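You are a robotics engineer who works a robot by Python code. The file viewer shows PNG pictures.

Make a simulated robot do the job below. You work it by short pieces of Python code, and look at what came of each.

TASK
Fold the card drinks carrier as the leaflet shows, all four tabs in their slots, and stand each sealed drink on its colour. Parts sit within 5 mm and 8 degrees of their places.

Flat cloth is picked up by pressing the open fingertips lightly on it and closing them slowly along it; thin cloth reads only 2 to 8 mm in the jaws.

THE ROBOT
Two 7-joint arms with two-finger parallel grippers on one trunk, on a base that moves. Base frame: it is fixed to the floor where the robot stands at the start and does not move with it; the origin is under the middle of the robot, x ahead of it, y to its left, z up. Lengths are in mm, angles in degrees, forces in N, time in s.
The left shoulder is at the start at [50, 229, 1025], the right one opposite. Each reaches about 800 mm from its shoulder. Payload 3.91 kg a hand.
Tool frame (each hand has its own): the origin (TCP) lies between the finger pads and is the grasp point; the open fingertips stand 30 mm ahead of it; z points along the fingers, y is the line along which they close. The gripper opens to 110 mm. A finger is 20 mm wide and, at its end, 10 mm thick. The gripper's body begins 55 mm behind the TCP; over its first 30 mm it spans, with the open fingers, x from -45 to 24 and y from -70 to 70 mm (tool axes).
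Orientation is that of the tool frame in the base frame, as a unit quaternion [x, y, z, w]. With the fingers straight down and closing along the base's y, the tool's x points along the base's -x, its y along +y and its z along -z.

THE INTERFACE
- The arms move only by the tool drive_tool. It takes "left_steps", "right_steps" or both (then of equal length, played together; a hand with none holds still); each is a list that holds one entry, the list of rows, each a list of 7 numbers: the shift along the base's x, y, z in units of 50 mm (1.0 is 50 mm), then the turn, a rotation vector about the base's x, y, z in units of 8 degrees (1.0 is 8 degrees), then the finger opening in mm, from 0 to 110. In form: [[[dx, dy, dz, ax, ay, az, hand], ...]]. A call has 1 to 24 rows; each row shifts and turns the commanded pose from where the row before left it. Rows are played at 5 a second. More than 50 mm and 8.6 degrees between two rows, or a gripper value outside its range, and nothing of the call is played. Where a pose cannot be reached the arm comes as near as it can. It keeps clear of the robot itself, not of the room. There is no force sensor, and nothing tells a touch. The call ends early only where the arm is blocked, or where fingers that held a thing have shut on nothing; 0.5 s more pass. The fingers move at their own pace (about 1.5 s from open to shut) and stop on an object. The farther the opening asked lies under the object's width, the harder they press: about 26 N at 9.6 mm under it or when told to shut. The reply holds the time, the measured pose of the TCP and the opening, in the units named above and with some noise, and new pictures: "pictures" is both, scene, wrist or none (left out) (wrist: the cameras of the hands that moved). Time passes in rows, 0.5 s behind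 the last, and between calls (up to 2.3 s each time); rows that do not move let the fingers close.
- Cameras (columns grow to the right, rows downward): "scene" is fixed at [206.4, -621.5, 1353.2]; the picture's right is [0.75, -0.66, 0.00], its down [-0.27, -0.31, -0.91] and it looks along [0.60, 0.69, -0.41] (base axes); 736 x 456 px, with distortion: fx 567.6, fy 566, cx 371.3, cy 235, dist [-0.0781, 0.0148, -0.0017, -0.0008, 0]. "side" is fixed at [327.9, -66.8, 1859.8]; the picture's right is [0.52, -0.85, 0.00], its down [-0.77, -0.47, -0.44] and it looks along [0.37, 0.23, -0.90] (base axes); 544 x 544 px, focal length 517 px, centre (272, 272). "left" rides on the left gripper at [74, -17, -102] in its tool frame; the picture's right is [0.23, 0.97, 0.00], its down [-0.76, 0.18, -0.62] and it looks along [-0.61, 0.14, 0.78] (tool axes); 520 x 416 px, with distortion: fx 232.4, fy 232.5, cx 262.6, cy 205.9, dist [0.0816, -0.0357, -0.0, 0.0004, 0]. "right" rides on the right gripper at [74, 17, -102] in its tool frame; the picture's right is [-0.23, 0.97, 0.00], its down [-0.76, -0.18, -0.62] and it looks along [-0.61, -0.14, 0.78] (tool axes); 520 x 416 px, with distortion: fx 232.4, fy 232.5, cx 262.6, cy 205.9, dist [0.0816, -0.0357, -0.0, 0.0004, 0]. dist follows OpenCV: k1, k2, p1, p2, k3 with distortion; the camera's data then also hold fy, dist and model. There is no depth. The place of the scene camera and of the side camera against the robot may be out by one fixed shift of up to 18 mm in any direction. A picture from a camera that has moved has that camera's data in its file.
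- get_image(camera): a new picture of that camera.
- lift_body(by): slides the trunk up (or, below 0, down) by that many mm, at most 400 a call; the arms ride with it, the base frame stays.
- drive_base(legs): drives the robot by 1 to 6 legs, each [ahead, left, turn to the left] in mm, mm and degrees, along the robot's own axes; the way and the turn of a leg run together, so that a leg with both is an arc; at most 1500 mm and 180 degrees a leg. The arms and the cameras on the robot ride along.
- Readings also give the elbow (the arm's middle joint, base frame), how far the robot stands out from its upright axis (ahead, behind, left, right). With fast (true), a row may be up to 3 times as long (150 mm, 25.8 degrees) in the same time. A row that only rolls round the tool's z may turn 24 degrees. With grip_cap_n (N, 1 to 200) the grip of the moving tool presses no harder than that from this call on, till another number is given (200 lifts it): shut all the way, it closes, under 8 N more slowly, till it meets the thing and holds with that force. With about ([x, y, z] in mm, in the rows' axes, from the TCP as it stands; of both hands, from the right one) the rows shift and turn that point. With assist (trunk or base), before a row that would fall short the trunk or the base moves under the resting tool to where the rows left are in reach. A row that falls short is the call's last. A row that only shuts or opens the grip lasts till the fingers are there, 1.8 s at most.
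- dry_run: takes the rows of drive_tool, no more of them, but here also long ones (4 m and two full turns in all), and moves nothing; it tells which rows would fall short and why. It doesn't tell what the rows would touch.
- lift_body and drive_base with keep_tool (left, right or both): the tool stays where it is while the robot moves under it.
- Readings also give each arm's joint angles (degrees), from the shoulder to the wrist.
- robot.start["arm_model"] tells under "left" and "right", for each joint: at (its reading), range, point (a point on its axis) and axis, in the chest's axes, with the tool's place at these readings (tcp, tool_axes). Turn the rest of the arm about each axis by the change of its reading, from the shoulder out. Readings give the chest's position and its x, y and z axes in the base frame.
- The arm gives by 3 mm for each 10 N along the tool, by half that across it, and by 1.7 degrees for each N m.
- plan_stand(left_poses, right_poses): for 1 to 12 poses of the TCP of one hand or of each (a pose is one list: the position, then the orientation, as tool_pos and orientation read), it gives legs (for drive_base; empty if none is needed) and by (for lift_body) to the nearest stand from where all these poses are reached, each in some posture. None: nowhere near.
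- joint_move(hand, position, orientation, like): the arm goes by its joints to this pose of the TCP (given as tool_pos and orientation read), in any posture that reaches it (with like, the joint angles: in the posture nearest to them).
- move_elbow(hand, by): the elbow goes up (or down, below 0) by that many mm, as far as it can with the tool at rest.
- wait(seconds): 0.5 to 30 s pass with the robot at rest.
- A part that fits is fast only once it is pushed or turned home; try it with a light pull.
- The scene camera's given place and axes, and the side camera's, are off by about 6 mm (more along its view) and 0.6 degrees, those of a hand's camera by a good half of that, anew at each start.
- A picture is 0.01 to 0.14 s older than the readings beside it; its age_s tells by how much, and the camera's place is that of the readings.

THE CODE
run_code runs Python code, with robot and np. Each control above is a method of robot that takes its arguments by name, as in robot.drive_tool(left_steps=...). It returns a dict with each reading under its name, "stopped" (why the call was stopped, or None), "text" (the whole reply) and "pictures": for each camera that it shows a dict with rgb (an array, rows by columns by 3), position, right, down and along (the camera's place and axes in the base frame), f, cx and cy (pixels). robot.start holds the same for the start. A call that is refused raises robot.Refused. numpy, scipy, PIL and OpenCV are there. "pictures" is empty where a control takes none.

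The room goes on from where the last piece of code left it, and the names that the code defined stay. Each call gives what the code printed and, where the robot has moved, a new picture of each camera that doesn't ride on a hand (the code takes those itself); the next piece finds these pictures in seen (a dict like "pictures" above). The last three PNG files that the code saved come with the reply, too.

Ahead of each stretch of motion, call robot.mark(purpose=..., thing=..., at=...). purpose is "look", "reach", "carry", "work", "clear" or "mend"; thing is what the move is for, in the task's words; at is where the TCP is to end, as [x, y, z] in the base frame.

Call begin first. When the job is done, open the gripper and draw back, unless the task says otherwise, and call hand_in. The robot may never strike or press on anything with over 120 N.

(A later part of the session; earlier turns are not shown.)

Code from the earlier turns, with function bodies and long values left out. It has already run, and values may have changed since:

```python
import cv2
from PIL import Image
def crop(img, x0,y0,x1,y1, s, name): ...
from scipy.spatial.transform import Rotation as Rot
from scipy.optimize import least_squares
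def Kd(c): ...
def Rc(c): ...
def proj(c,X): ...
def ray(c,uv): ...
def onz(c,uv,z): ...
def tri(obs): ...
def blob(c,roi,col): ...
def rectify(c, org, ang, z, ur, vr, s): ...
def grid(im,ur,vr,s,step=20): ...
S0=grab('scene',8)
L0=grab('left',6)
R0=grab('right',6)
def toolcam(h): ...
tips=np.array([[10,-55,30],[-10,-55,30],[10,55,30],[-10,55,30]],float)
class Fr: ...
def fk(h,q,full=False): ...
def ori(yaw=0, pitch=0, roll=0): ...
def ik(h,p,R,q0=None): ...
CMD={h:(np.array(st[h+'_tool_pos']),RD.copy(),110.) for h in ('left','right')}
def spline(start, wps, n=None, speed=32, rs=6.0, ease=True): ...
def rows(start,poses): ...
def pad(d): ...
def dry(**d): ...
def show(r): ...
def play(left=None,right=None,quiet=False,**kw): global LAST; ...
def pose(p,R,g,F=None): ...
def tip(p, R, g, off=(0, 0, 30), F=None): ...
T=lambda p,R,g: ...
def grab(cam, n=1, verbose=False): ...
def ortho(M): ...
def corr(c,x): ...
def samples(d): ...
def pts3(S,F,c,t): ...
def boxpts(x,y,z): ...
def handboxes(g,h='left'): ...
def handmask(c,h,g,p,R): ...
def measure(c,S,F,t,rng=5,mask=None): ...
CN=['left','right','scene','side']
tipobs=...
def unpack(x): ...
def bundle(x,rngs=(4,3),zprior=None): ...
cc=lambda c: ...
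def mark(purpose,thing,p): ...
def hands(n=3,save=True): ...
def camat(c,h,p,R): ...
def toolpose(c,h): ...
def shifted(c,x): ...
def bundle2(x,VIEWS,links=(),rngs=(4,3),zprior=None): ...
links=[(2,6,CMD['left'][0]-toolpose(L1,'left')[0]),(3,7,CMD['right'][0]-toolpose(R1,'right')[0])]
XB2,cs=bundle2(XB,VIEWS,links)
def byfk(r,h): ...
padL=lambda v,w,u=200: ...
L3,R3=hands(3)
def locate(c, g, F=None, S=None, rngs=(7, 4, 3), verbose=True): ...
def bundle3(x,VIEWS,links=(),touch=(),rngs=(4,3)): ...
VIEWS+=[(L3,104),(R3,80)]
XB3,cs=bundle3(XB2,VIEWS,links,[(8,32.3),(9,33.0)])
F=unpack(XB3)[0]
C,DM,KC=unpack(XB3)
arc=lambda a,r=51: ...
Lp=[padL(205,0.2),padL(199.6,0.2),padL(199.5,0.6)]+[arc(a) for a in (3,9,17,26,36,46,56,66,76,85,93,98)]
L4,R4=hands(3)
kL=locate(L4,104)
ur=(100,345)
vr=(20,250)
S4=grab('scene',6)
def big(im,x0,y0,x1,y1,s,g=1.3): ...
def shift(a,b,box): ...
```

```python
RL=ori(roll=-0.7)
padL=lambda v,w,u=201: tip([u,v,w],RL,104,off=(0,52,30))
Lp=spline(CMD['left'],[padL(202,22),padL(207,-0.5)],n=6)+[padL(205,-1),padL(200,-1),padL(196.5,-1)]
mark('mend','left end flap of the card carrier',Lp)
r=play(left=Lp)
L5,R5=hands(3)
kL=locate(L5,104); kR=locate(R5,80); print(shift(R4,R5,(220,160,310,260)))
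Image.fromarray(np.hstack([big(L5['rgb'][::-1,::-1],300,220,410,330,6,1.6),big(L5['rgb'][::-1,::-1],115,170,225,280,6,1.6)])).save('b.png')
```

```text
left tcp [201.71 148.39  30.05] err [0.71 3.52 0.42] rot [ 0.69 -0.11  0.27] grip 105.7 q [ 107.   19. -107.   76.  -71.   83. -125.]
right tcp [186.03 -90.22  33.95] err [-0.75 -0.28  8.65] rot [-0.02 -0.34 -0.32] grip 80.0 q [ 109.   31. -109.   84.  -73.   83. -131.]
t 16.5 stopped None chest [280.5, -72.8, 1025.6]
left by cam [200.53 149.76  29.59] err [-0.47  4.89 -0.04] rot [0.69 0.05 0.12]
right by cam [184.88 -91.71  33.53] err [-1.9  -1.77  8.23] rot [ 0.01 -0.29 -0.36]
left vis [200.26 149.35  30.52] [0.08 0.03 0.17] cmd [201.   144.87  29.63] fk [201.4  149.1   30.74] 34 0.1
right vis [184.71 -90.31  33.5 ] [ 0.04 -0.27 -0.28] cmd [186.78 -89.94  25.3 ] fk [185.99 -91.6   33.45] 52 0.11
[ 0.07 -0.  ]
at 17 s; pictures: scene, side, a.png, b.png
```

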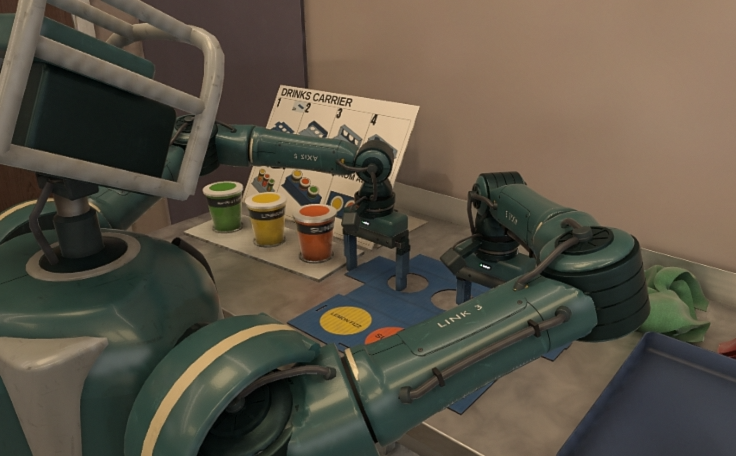

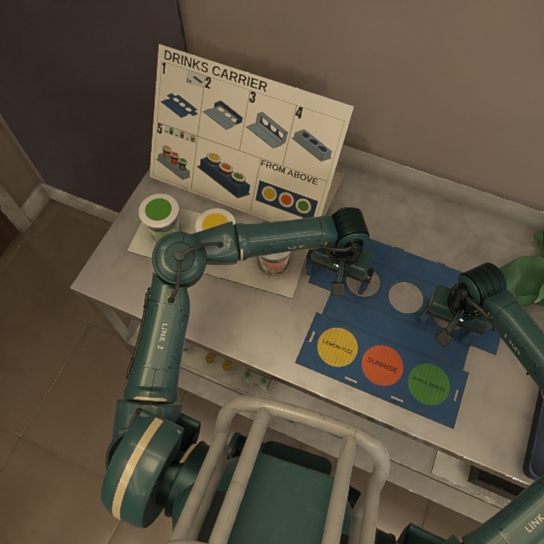

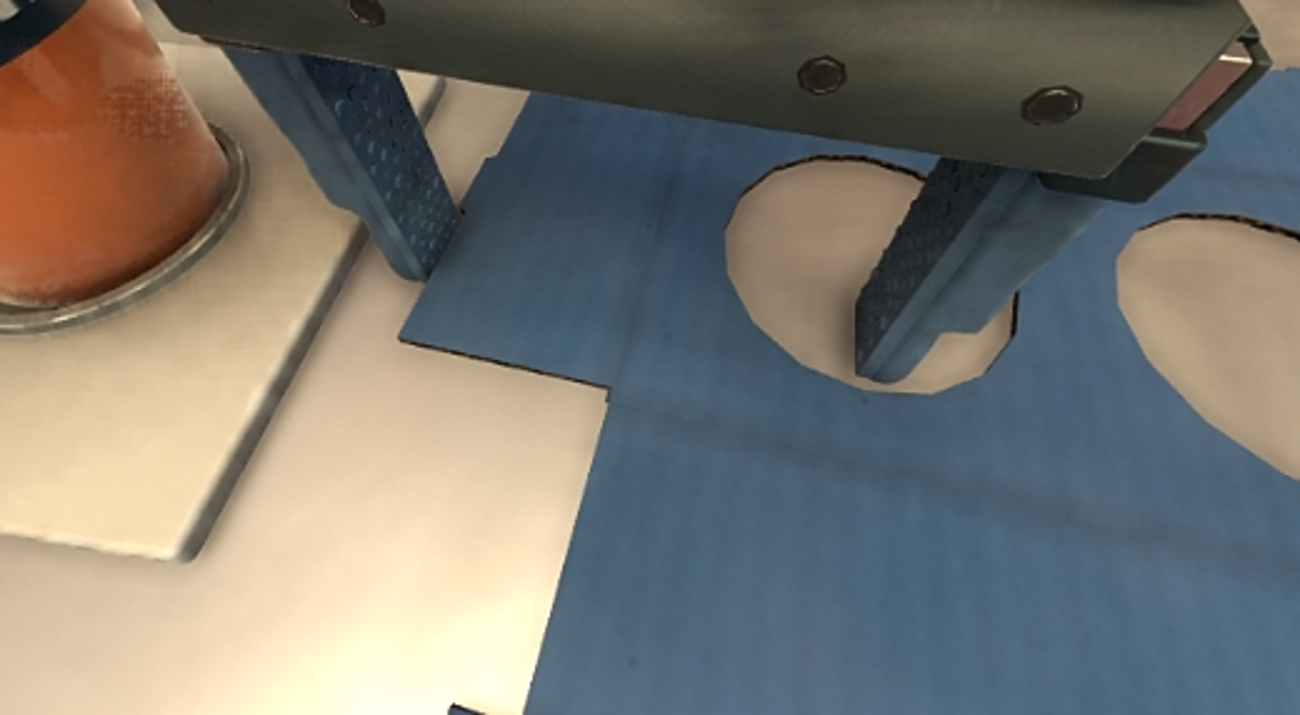

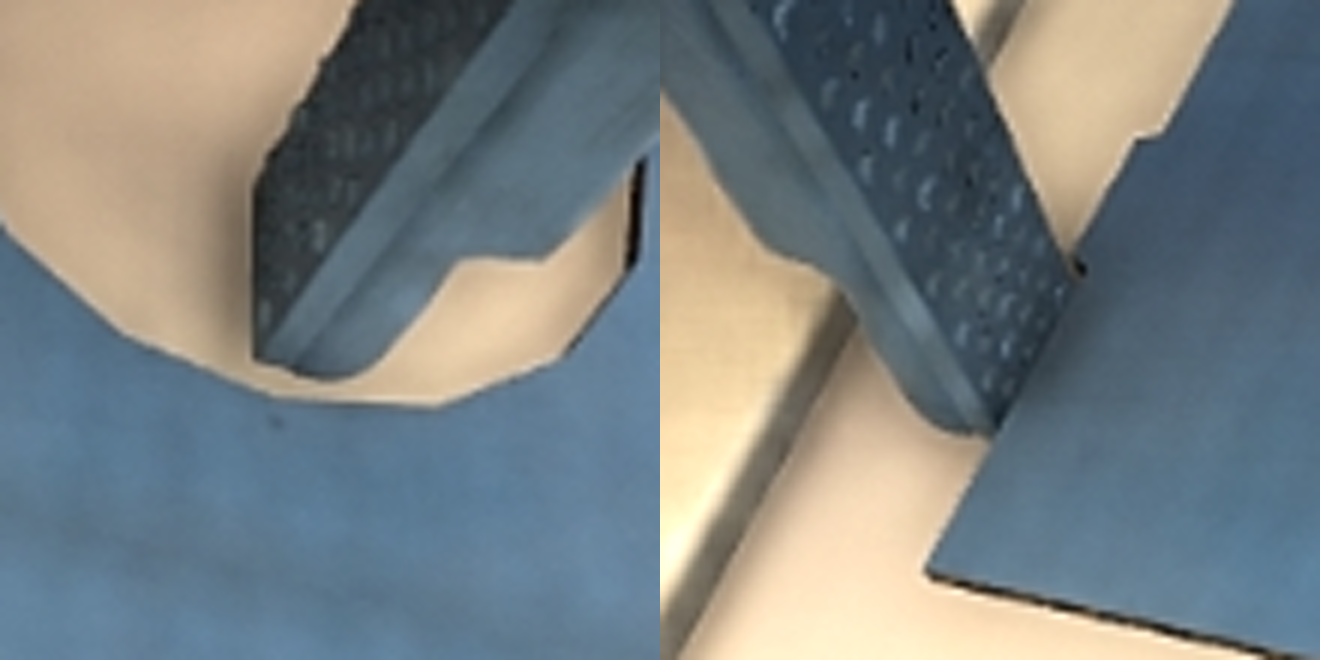

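```python
Lp=[padL(195.5,0)]+[arc(a,46.7) for a in (4,11,19,25)]
mark('work','left end flap of the card carrier',Lp)
r=play(left=Lp)
L6,R6=hands(3)
kL=locate(L6,104)
S6=grab('scene',3)
Image.fromarray(np.hstack([big(S6['rgb'],320,200,430,310,6,1.6),big(L6['rgb'][::-1,::-1],115,170,225,280,6,1.6)])).save('b.png')
```

```text
left tcp [201.87 143.92  51.75] err [ 0.87  4.42 -0.61] rot [ 0.81 -0.12  0.38] grip 106.0 q [ 109.   18. -106.   74.  -70.   86. -125.]
right tcp [185.96 -90.72  34.05] err [-0.82 -0.77  8.75] rot [-0.04 -0.57 -0.44] grip 80.0 q [ 109.   31. -109.   85.  -73.   83. -131.]
t 17.8 stopped None chest [280.4, -72.9, 1025.6]
left by cam [201.79 144.93  51.87] err [ 0.79  5.43 -0.5 ] rot [ 0.77 -0.22  0.18]
right by cam [185.17 -90.5   33.66] err [-1.61 -0.56  8.36] rot [-0.03 -0.46 -0.31]
left vis [200.57 144.91  51.68] [ 0.13 -0.11  0.27] cmd [201.   139.49  52.37] fk [202.09 143.97  53.06] 38 0.12
at 18 s; pictures: scene, side, a.png, b.png
```

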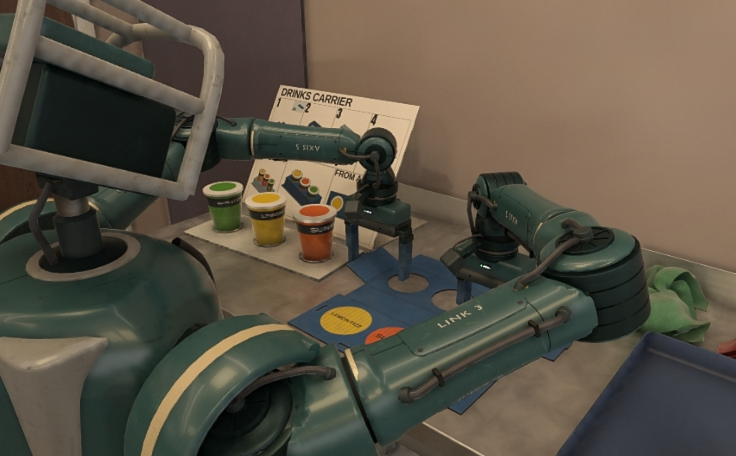

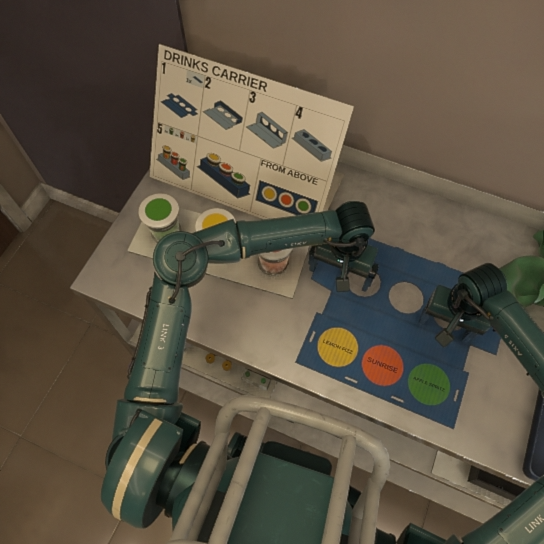

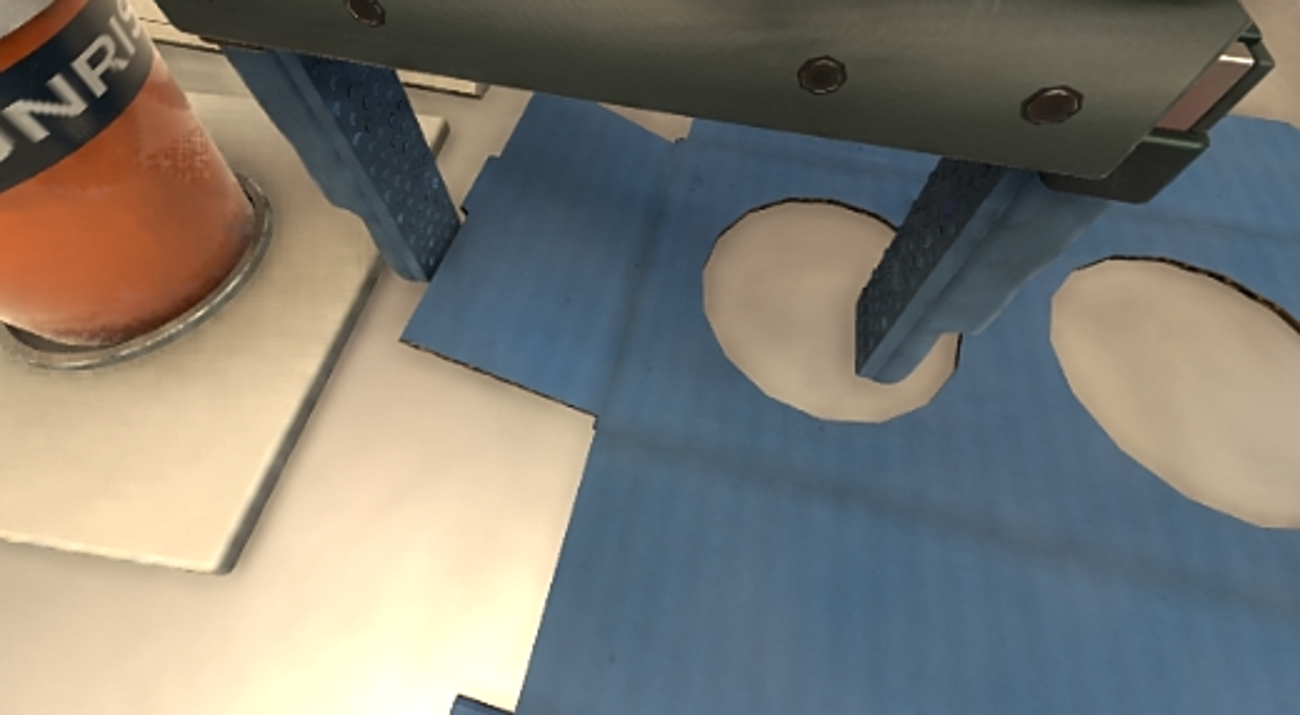

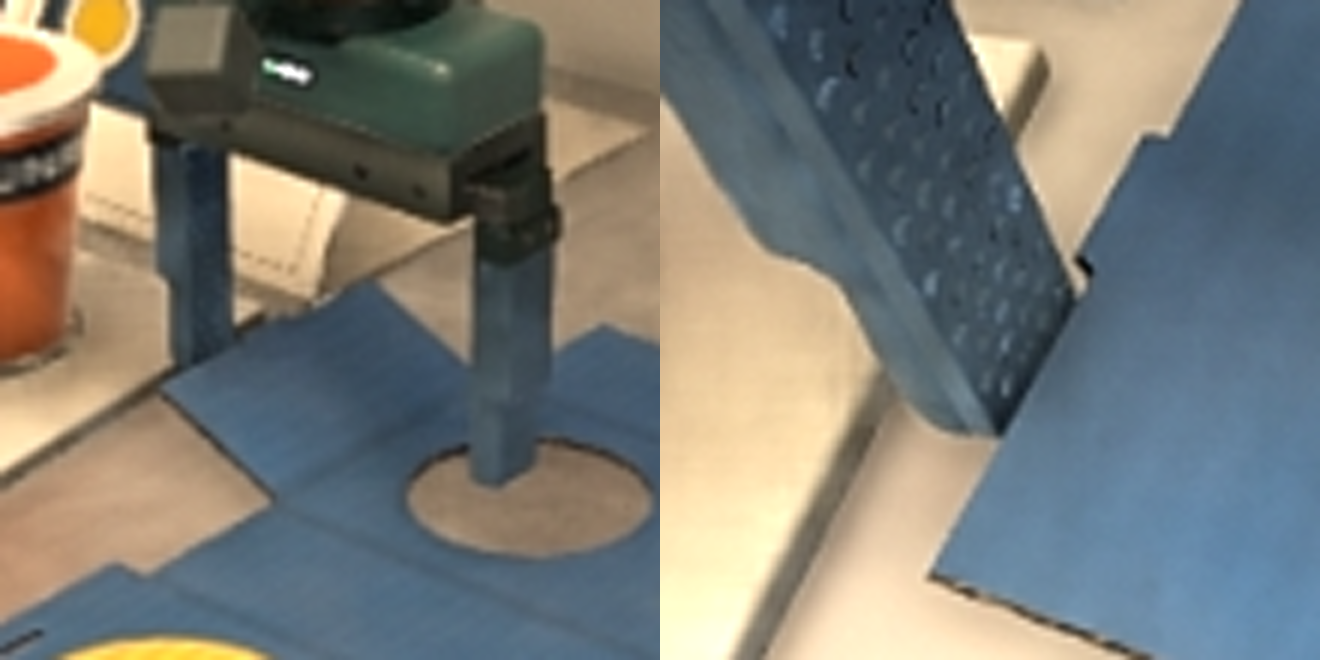

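```python
Lp=[padL(187.5,28),padL(182.5,34),padL(177,38.5),padL(171,41)]
mark('work','left end flap of the card carrier',Lp)
r=play(left=Lp)
L7,R7=hands(3)
kL=locate(L7,104)
S7=grab('scene',3)
Image.fromarray(np.hstack([big(S7['rgb'],320,200,430,310,6,1.6),big(L7['rgb'][::-1,::-1],135,170,245,280,6,1.6)])).save('b.png')
```

```text
left tcp [201.09 123.12  75.35] err [0.09 3.75 3.72] rot [ 1.13 -0.38  0.04] grip 105.6 q [ 110.   14. -104.   70.  -69.   88. -125.]
right tcp [184.26 -92.69  34.25] err [-2.52 -2.75  8.95] rot [-0.04 -0.57 -0.44] grip 80.0 q [ 109.   31. -109.   85.  -73.   83. -131.]
t 19.1 stopped None chest [280.1, -73.2, 1025.7]
left by cam [201.77 124.7   75.48] err [0.77 5.33 3.85] rot [ 1.19 -0.37  0.12]
right by cam [185.19 -90.53  33.66] err [-1.59 -0.58  8.36] rot [-0.04 -0.53 -0.33]
left vis [200.25 124.03  76.24] [ 0.69 -0.18  0.32] cmd [201.   119.37  71.63] fk [201.95 123.42  76.14] 46 0.12
at 19 s; pictures: scene, side, a.png, b.png
```

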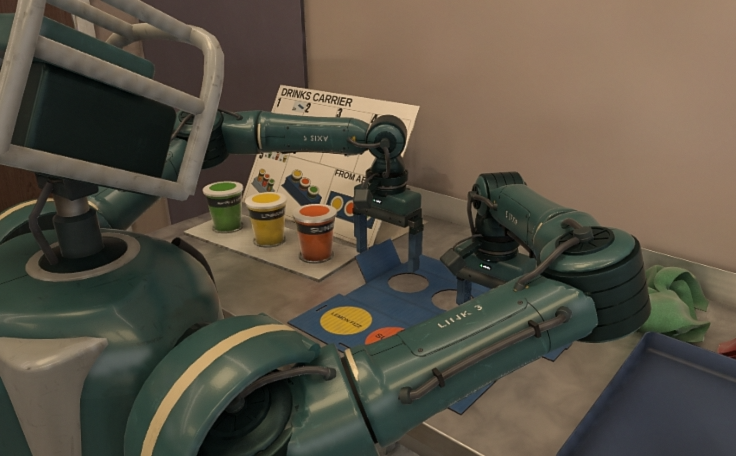

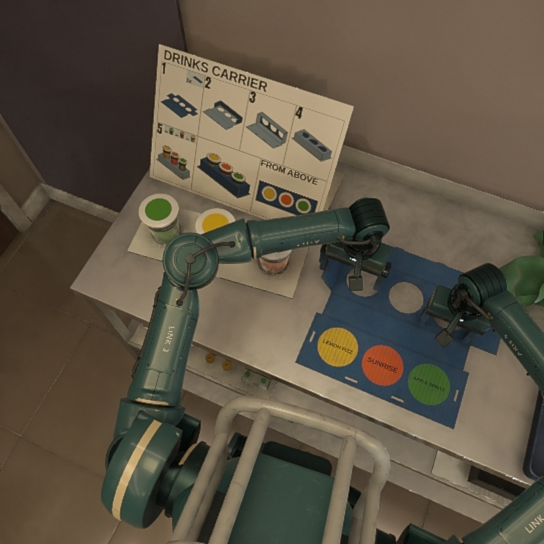

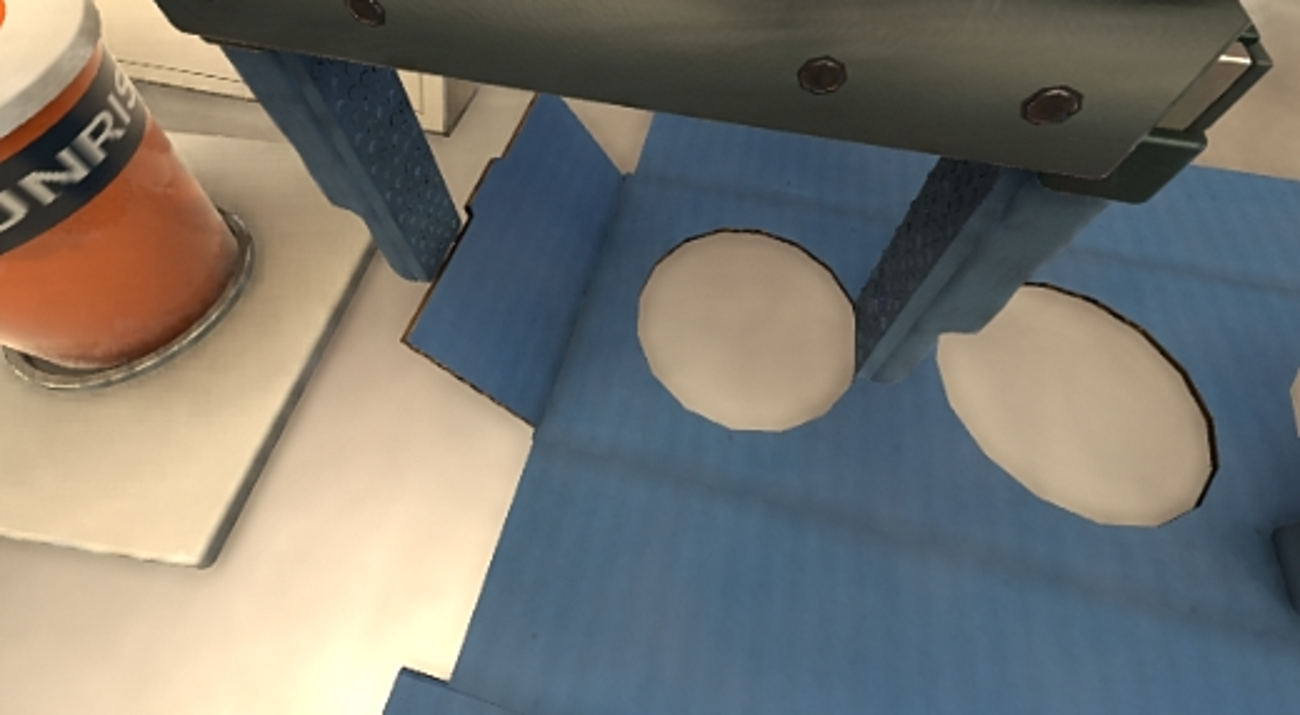

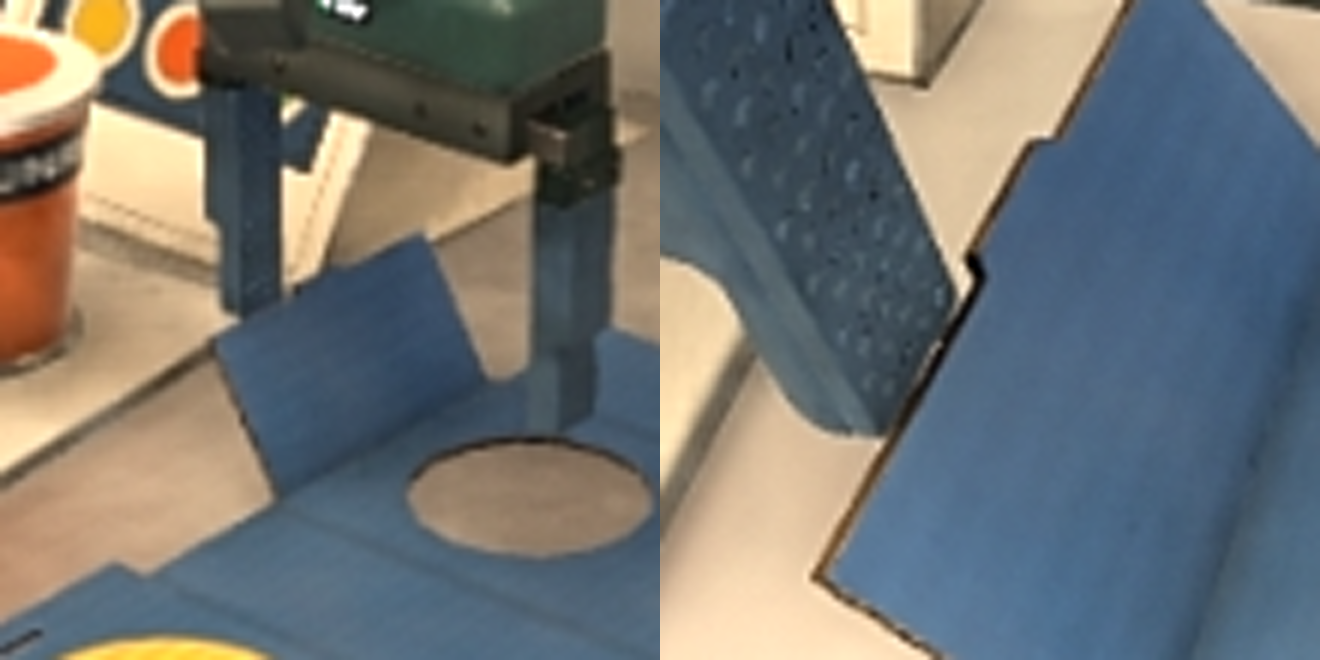

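```python
Lp=[arc(68,47.5),arc(77,49),arc(86,49.8),arc(94,50),arc(98,50)]
mark('work','left end flap of the card carrier',Lp)
r=play(left=Lp)
L8=grab('left',3); kL=locate(L8,104); S8=grab('scene',3)
Image.fromarray(np.hstack([big(S8['rgb'],320,200,430,310,6,1.6),big(L8['rgb'][::-1,::-1],135,200,245,310,6,1.6)])).save('a.png')
```

```text
left tcp [201.34  91.96  85.05] err [0.34 1.75 2.91] rot [ 0.33 -0.32  0.04] grip 104.1 q [ 111.    9. -104.   66.  -67.   89. -125.]
right tcp [184.26 -92.69  34.15] err [-2.52 -2.75  8.85] rot [ 0.07 -0.58 -0.44] grip 80.0 q [ 109.   31. -109.   85.  -73.   83. -131.]
t 20.4 stopped None chest [278.9, -73.6, 1024.5]
left vis [200.29  92.81  84.37] [-0.27 -0.15  0.13] cmd [201.    90.21  82.15] fk [200.08  91.42  84.  ] 59 0.11
at 20 s; pictures: scene, side, a.png
```

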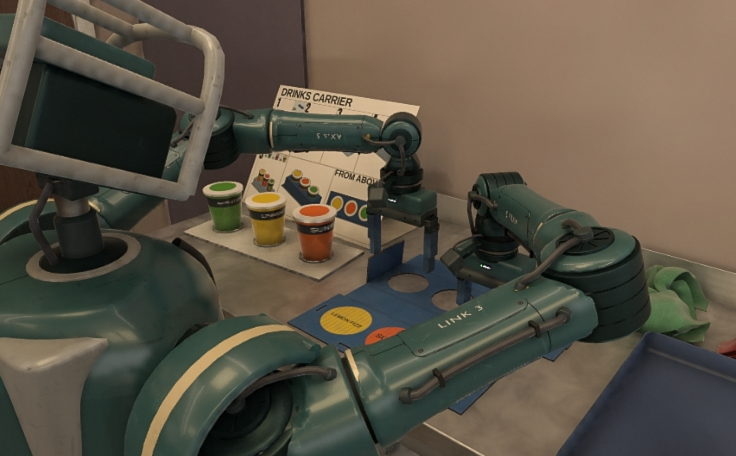

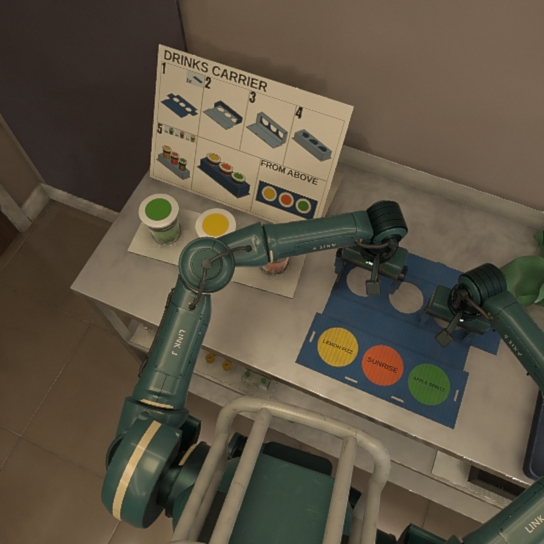

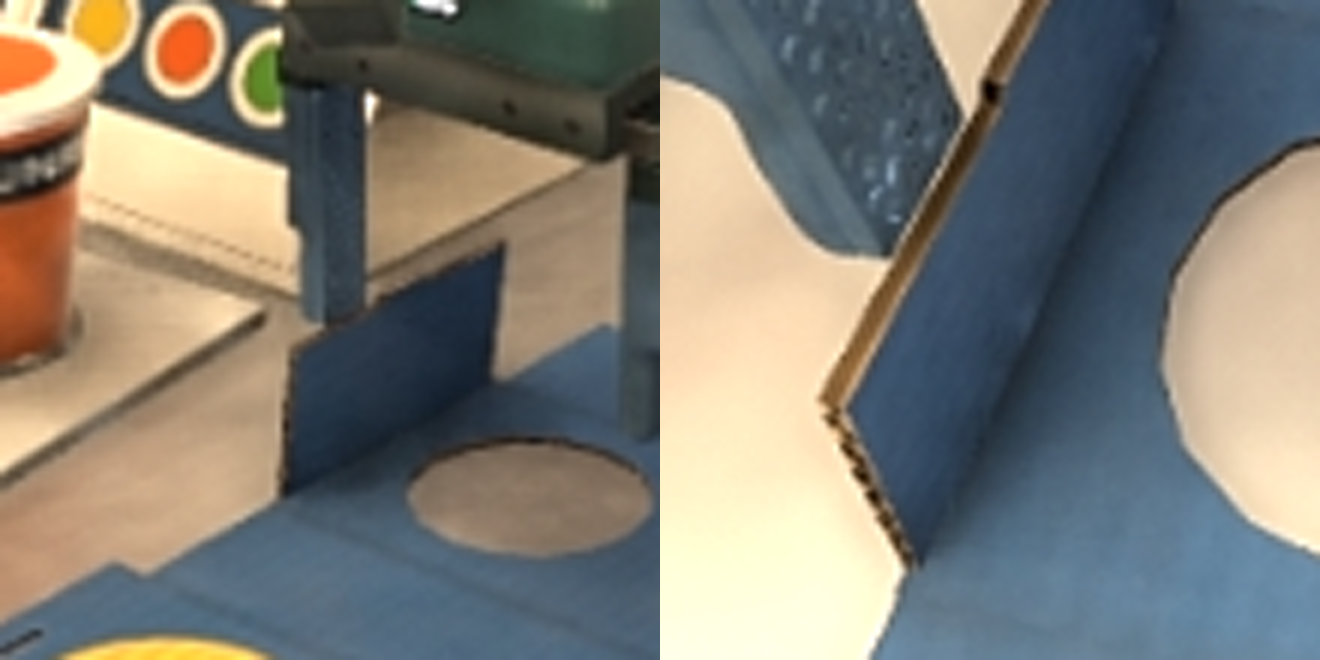

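```python
kL8=kL
Lp=[padL(146,56),padL(156,61)]
mark('clear','left end flap of the card carrier',Lp)
r=play(left=Lp)
L9=grab('left',3); kL=locate(L9,104); S9=grab('scene',3)
Image.fromarray(np.hstack([big(S9['rgb'],320,200,430,310,6,1.6),big(L9['rgb'][::-1,::-1],135,200,245,310,6,1.6)])).save('a.png')
def onplane(c,uv,ax,val,F=None):
    F=F or C; v=ray(c,uv)@F.R; p=F.l(c['position']); return p+v*((val-p[ax])/v[:,ax])[:,None]
def flipuv(pts,x0,y0,s,dx=0): 
    p=(np.array(pts,float)-[dx,0])/s+[x0,y0]-.5; return np.array([519,415])-p
print(onplane(kL8,flipuv([(821,402),(846,409),(906,568),(924,563)],135,200,6,660),0,174.1))
```

```text
left tcp [201.62 104.45  92.95] err [0.62 0.08 1.32] rot [-0.   -0.18  0.04] grip 103.9 q [ 112.   11. -104.   67.  -66.   89. -125.]
right tcp [184.26 -92.69  34.15] err [-2.52 -2.75  8.85] rot [-0.03 -0.46 -0.44] grip 80.0 q [ 109.   31. -109.   85.  -73.   83. -131.]
t 21.1 stopped None chest [279.1, -73.5, 1024.4]
left vis [200.02 105.88  93.14] [-0.81 -0.11  0.1 ] cmd [201.   104.37  91.63] fk [199.89 104.2   93.42] 58 0.12
[[174.1  144.34  54.56]
 [174.1  141.78  54.18]
 [174.1  150.08   2.4 ]
 [174.1  146.45   6.63]]
at 21 s; pictures: scene, side, a.png
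```

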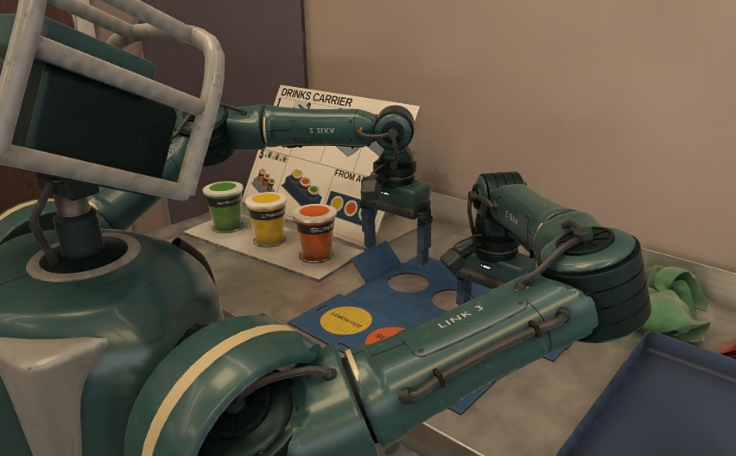

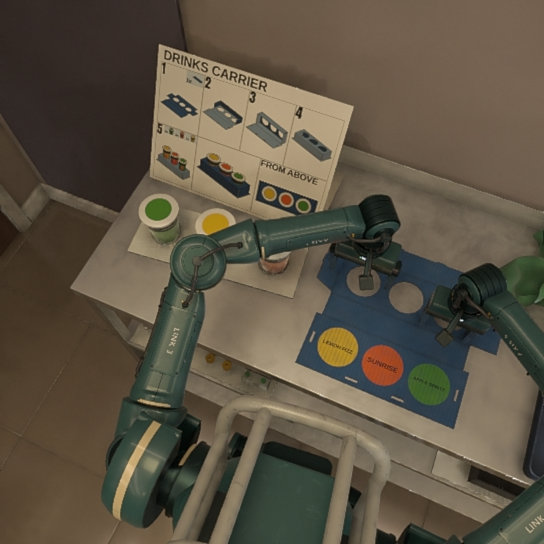

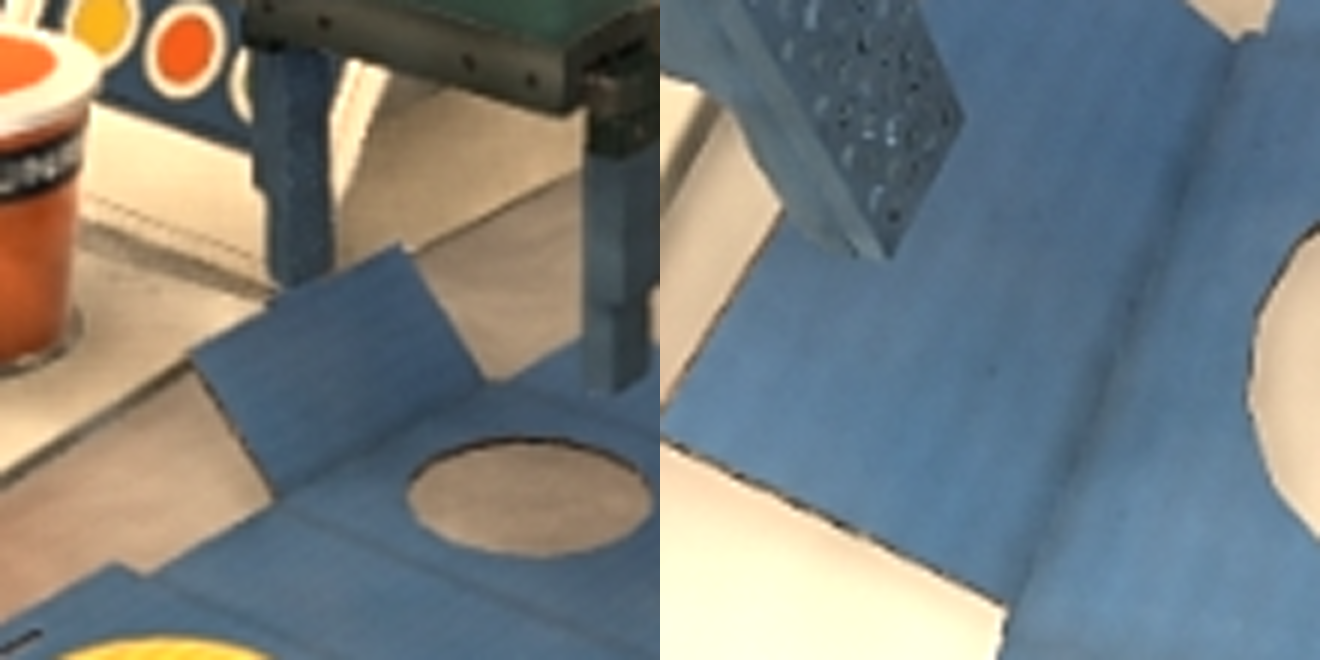

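```python
G=dict(t=2.7,h1=116.3,h2=170.8,h3=275.0,hs=148.7,fe=328.7,se=202.5,s0=174.1,s1=272.8,fw=161.5,tw=149.5,fv=146.5,tab=2.7)
def hinge(p,ax,a):
    R=Rot.from_rotvec(np.radians(a)*np.array(ax,float)).as_matrix(); M=np.eye(4); M[:3,:3]=R; M[:3,3]=np.array(p)-R@np.array(p); return M
def frames(A):
    a1,a2,a3,aL,aR=A; m=G['t']/2
    B=hinge([G['h1'],0,m],[0,-1,0],a1); T=B@hinge([G['h2'],0,m],[0,-1,0],a2)
    return dict(floor=np.eye(4),back=B,top=T,front=T@hinge([G['h3'],0,m],[0,-1,0],a3),L=T@hinge([0,G['hs'],m],[1,0,0],aL),R=T@hinge([0,-G['hs'],m],[-1,0,0],aR))
def xf(M,P): P=np.atleast_2d(np.array(P,float)); return P@M[:3,:3].T+M[:3,3]
def outlines():
    g=G; rect=lambda a,b,c,d:[(a,c),(b,c),(b,d),(a,d),(a,c)]; O=[('floor',rect(0,117.5,-g['fw'],g['fw'])),('back',rect(g['h1'],g['h2'],-g['tw'],g['tw'])),('top',rect(g['h2'],g['h3'],-g['tw'],g['tw']))]
    f=[(g['h3'],-g['fv']),(g['fe'],-g['fv'])]
    for c in (-47.3,47.3): f+=[(g['fe'],c-10.3),(g['fe']+g['tab'],c-10.3),(g['fe']+g['tab'],c+10.3),(g['fe'],c+10.3)]; O.append(('floor',rect(9.4,13.8,c-12,c+12)))
    O.append(('front',f+[(g['fe'],g['fv']),(g['h3'],g['fv'])]))
    for n,s in (('L',1),('R',-1)):
        O.append((n,[(g['s0'],s*g['hs']),(g['s0'],s*g['se']),(213,s*g['se']),(213,s*(g['se']+g['tab'])),(233.6,s*(g['se']+g['tab'])),(233.6,s*g['se']),(g['s1'],s*g['se']),(g['s1'],s*g['hs'])])); O.append(('floor',rect(52,76,s*147.5,s*151.9)))
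    for c in (-94.6,0,94.6): O.append(('top',[(223.3+36.5*np.cos(a),c+36.5*np.sin(a)) for a in np.arange(17)*np.pi/8]))
    return O
def overlay(c,A,box,s,F=None,flip=False,g=1.4,ws=(0,2.7)):
    F=F or C; x0,y0,x1,y1=box; im=c['rgb'][::-1,::-1] if flip else c['rgb']; im=np.ascontiguousarray(big(im,*box,s,g)); M=frames(A)
    for n,P in outlines():
        P=np.array(P); P=np.concatenate([np.linspace(a,b,6) for a,b in zip(P,P[1:])])
        for w in ws:
            X=F.w(xf(M[n],np.c_[P,np.full(len(P),w)])); Y=(X-c['position'])@Rc(c).T; ok=(Y[:,2]>5)&(np.hypot(Y[:,0],Y[:,1])<1.5*Y[:,2]); uv=proj(c,X)
            if flip: uv=np.array([519,415])-uv
            uv=((uv+.5-[x0,y0])*s-.5)*16
            for i in range(len(uv)-1):
                if ok[i] and ok[i+1]: cv2.line(im,tuple(int(q) for q in uv[i]),tuple(int(q) for q in uv[i+1]),(255,0,0) if w==0 else (0,255,0),1,cv2.LINE_AA,4)
    return im
def angle_from(c,uv,panel,pt,A,idx,F=None):
    F=F or C; A=np.array(A,float)
    def f(a): B=A.copy(); B[idx]=a; return (proj(c,F.w(xf(frames(B)[panel],pt)))-uv).ravel()
    s=least_squares(f,A[idx]); return s.x,s.fun
for S_,uv in ((S8,(296,344)),(S9,(190,353)),(S7,(217,341))):
    print(angle_from(cc(S_),np.array(uv)/6+[320,200]-.5,'L',[174.1,202.5,2.7],[0,0,0,60,0],[3]))
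Image.fromarray(overlay(kL,[0,0,0,42,0],(90,170,330,340),5,flip=True)).save('a.png')
Image.fromarray(overlay(kL8,[0,0,0,96,0],(90,170,330,340),5,flip=True)).save('b.png')
```

```text
(array([95.86]), array([-0.44,  0.83]))
(array([47.24]), array([-0.67, -0.96]))
(array([62.78]), array([-0.22, -1.08]))
at 21 s; pictures: a.png, b.png
```

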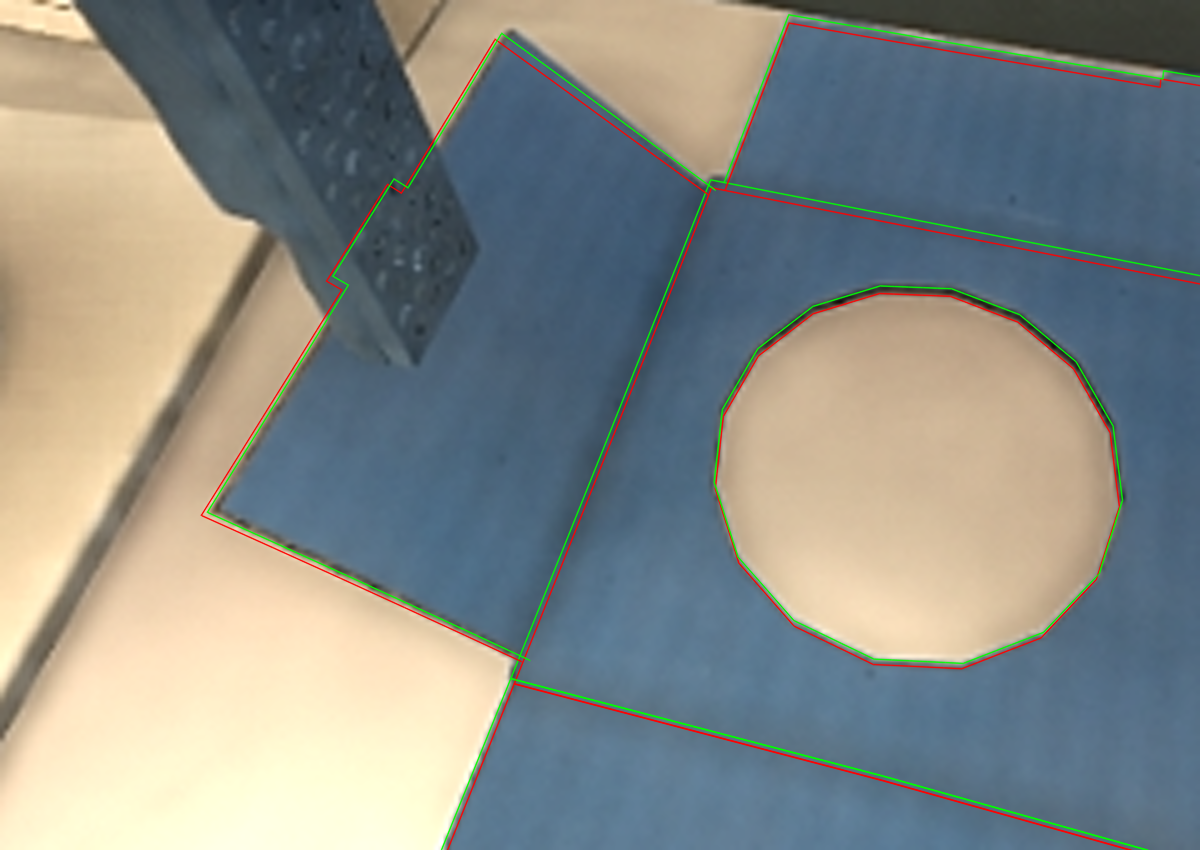

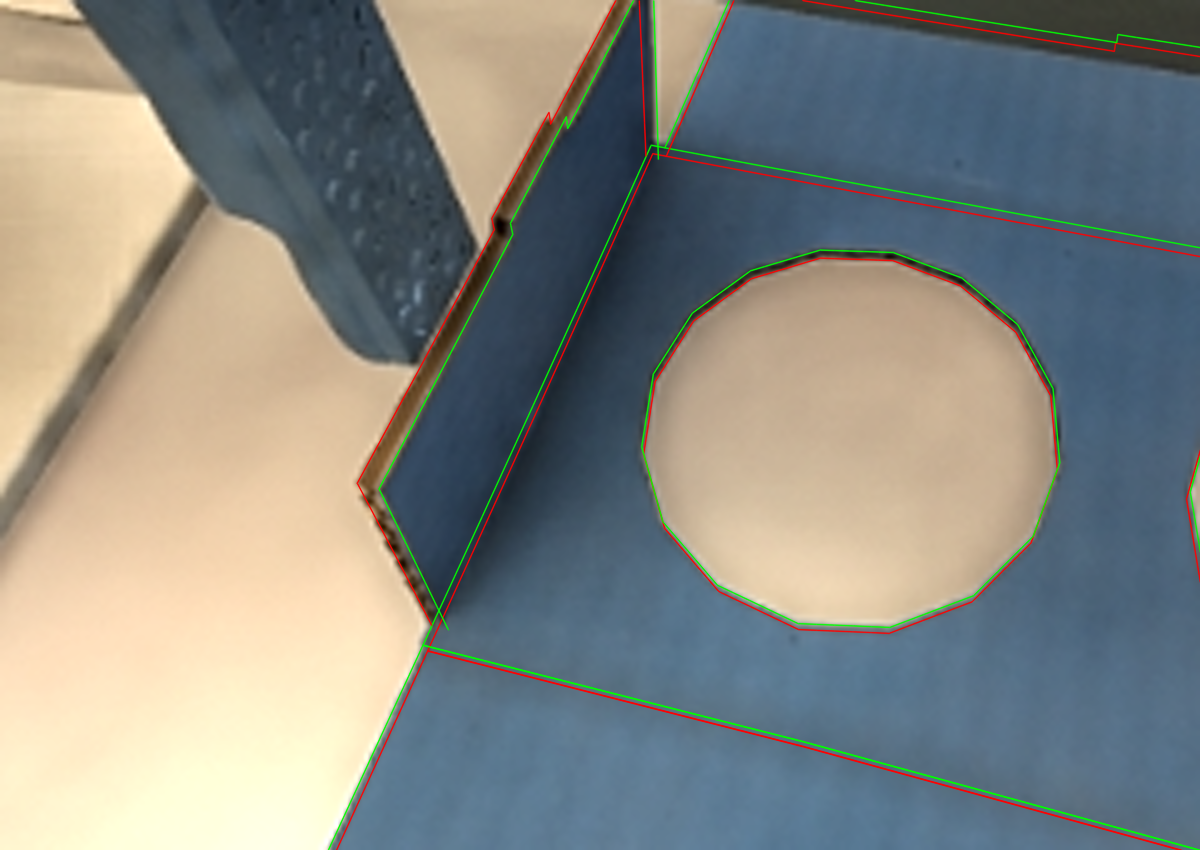

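```python
G['hs']=149.5
RL=ori()
padL=lambda v,w,u=201,g=70: tip([u,v,w],RL,g,off=(0,g/2,30))
def face(a,drop=12):
    # fingertip (out, up) from the crease for a flap at angle a, pushed on its outer face
    t=np.radians(a); n=1.35*np.array([np.sin(t),-np.cos(t)]); d=np.array([np.cos(t),np.sin(t)])
    return (53*d+n-[0,drop] if a<=90 else (53-drop)*d+n)+[0,1.35]
fL=lambda a: padL(149.5+face(a)[0],face(a)[1]-1)
Lp=spline(CMD['left'],[padL(186,54),padL(194,38),padL(191,28)],n=6)+[fL(a) for a in (52,64,78,92,106,119,130,137,138)]
for p in Lp: print(C.l(p[0])+[0,35,-30])
dry(left=Lp)
mark('work','left end flap of the card carrier',Lp)
r=play(left=Lp)
L10=grab('left',3); kL10=locate(L10,70); S10=grab('scene',3)
Image.fromarray(overlay(kL10,[0,0,0,136,0],(130,170,370,340),5,flip=True)).save('a.png')
Lp=[fL(a) for a in (130,117,103,90,82)]
mark('clear','left end flap of the card carrier',Lp)
r=play(left=Lp)
L11=grab('left',3); kL=locate(L11,70); S11=grab('scene',3)
Image.fromarray(overlay(kL,[0,0,0,85,0],(130,170,370,340),5,flip=True)).save('b.png')
```

```text
[201.   151.24  61.33]
[201.   166.15  59.82]
[201.   179.7   56.64]
[201.  189.6  50.3]
[201.   193.95  36.75]
[201. 191.  28.]
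[201.   183.19  29.28]
[201.   173.95  35.39]
[201.   161.84  39.91]
[201.   149.42  41.37]
[201.   139.5   40.13]
[201.   130.8   36.86]
[201.   124.18  32.63]
[201.   120.44  29.3 ]
[201.   119.93  28.79]
every row is in reach
left tcp [199.98  84.68  59.25] err [-1.02 -0.25  0.47] rot [-0.15 -0.45 -0.2 ] grip 70.1 q [ 109.    8. -105.   67.  -68.   86. -123.]
right tcp [184.27 -92.59  34.15] err [-2.51 -2.65  8.85] rot [-0.03 -0.46 -0.44] grip 80.0 q [ 109.   31. -109.   85.  -73.   83. -131.]
t 24.5 stopped None chest [279.1, -73.6, 1024.8]
left vis [199.59  86.19  59.59] [-0.1  -0.43 -0.07] cmd [201.    84.93  58.79] fk [199.27  84.55  59.69] 47 0.15
left tcp [200.02 124.79  71.35] err [-0.98  1.58  0.71] rot [-0.26 -0.44 -0.2 ] grip 70.0 q [ 110.   15. -105.   72.  -69.   87. -125.]
right tcp [184.27 -92.59  34.15] err [-2.51 -2.65  8.85] rot [-0.03 -0.46 -0.44] grip 80.0 q [ 109.   31. -109.   85.  -73.   83. -131.]
t 26.0 stopped None chest [279.1, -73.6, 1024.8]
left vis [198.4  125.34  71.46] [-0.13 -0.45  0.02] cmd [201.   123.21  70.65] fk [198.12 124.58  70.85] 50 0.11
at 26 s; pictures: scene, side, a.png, b.png
```

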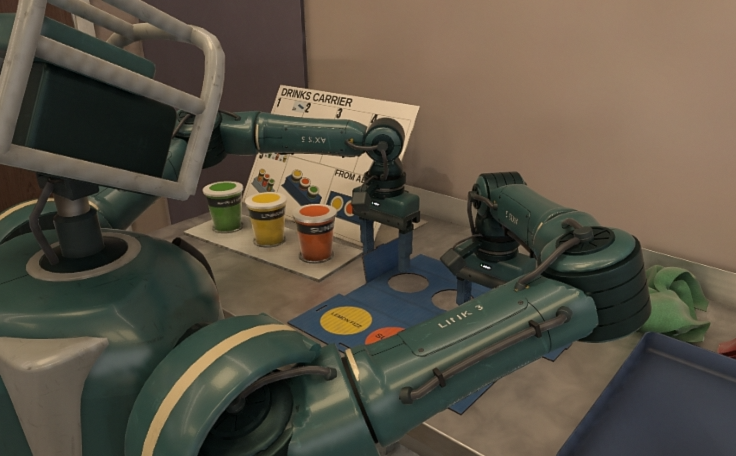

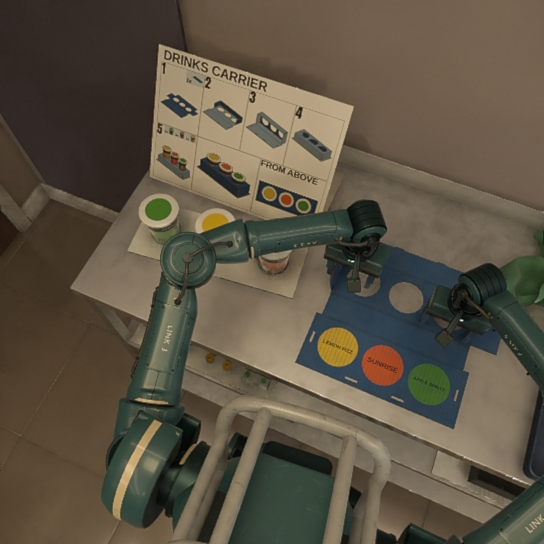

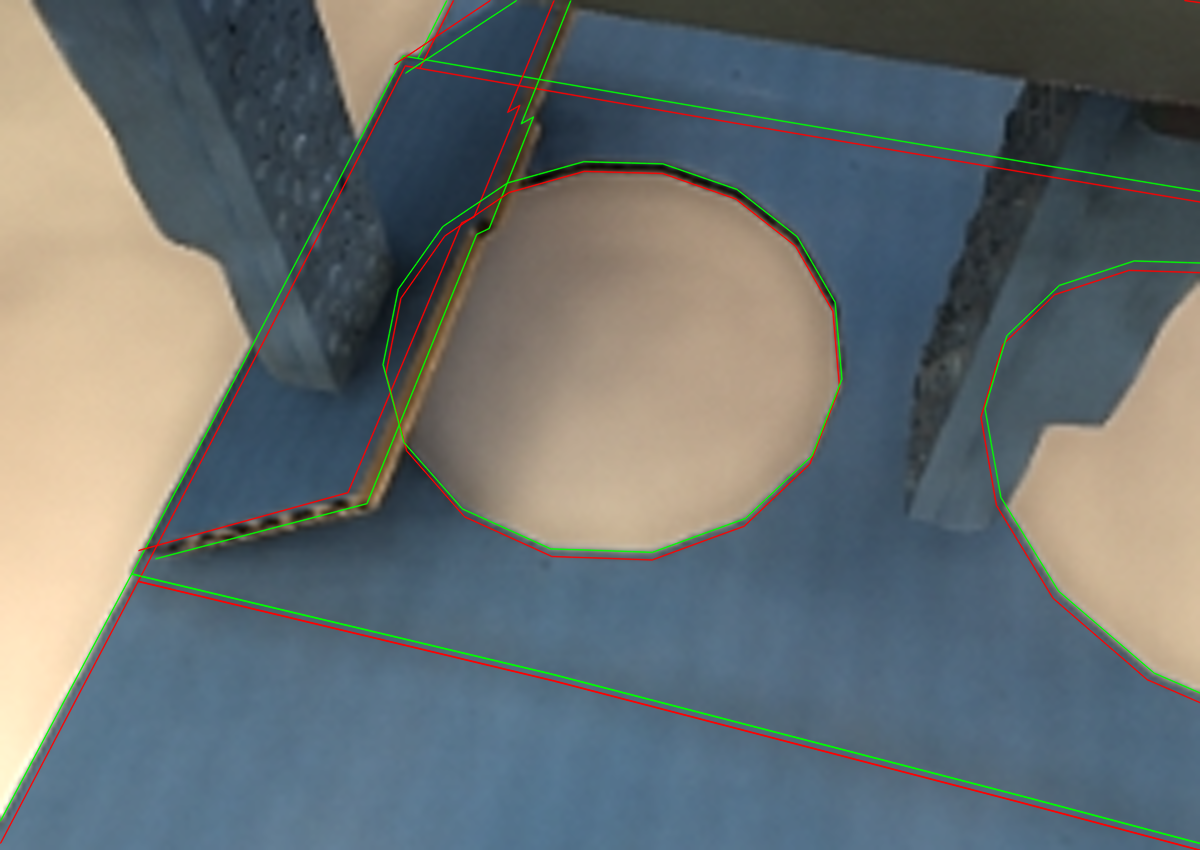

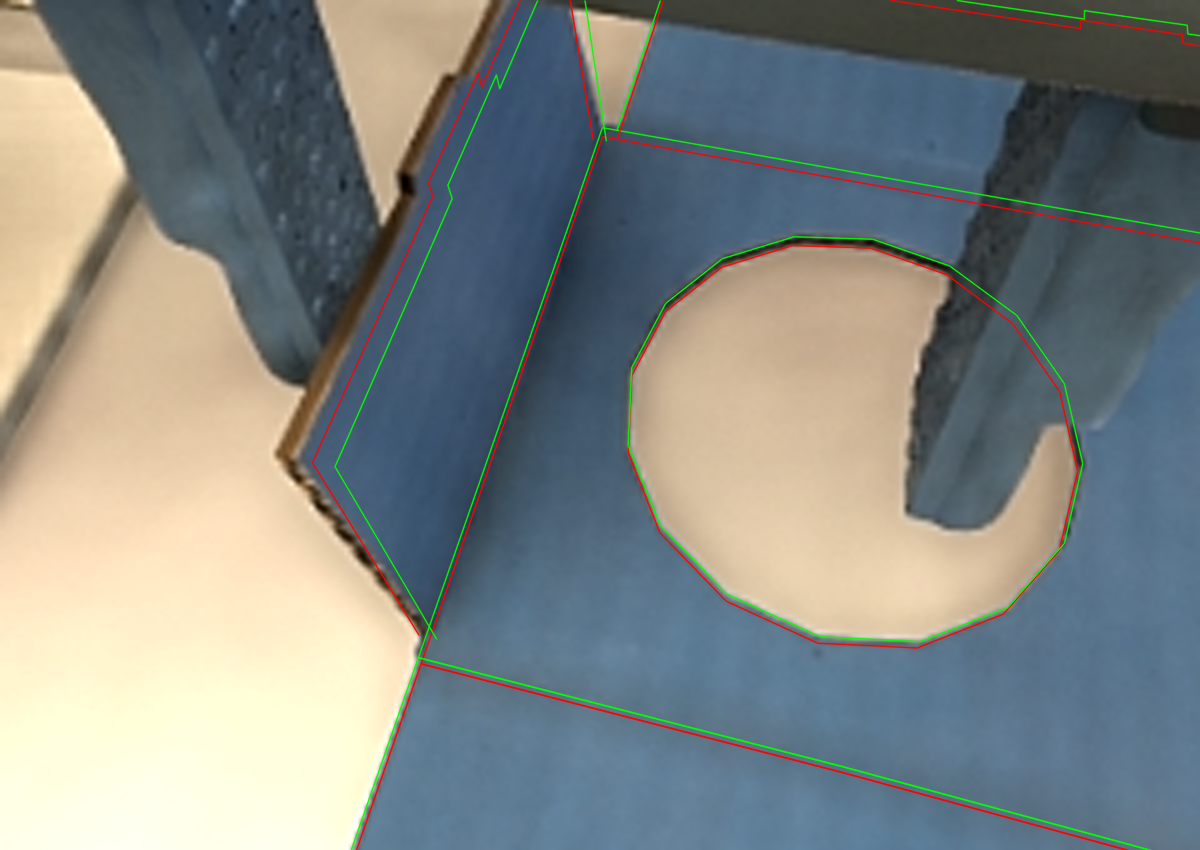

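```python
Lp=[fL(a) for a in (72,62)]
mark('clear','left end flap of the card carrier',Lp)
r=play(left=Lp)
L11=grab('left',3); kL=locate(L11,70); S11=grab('scene',3)
Image.fromarray(overlay(kL,[0,0,0,75,0],(130,170,370,340),5,flip=True)).save('b.png')
```

```text
left tcp [200.65 140.36  63.85] err [-0.35 -0.22 -0.66] rot [-0.26 -0.44 -0.07] grip 70.0 q [ 110.   18. -105.   74.  -69.   86. -125.]
right tcp [184.27 -92.59  34.15] err [-2.51 -2.65  8.85] rot [-0.03 -0.46 -0.44] grip 80.0 q [ 109.   31. -109.   85.  -73.   83. -131.]
t 26.8 stopped None chest [279.1, -73.6, 1024.8]
left vis [198.77 141.98  65.02] [-0.16 -0.43  0.01] cmd [201.   140.57  64.51] fk [198.96 141.4   64.91] 44 0.13
at 27 s; pictures: scene, side, b.png
```

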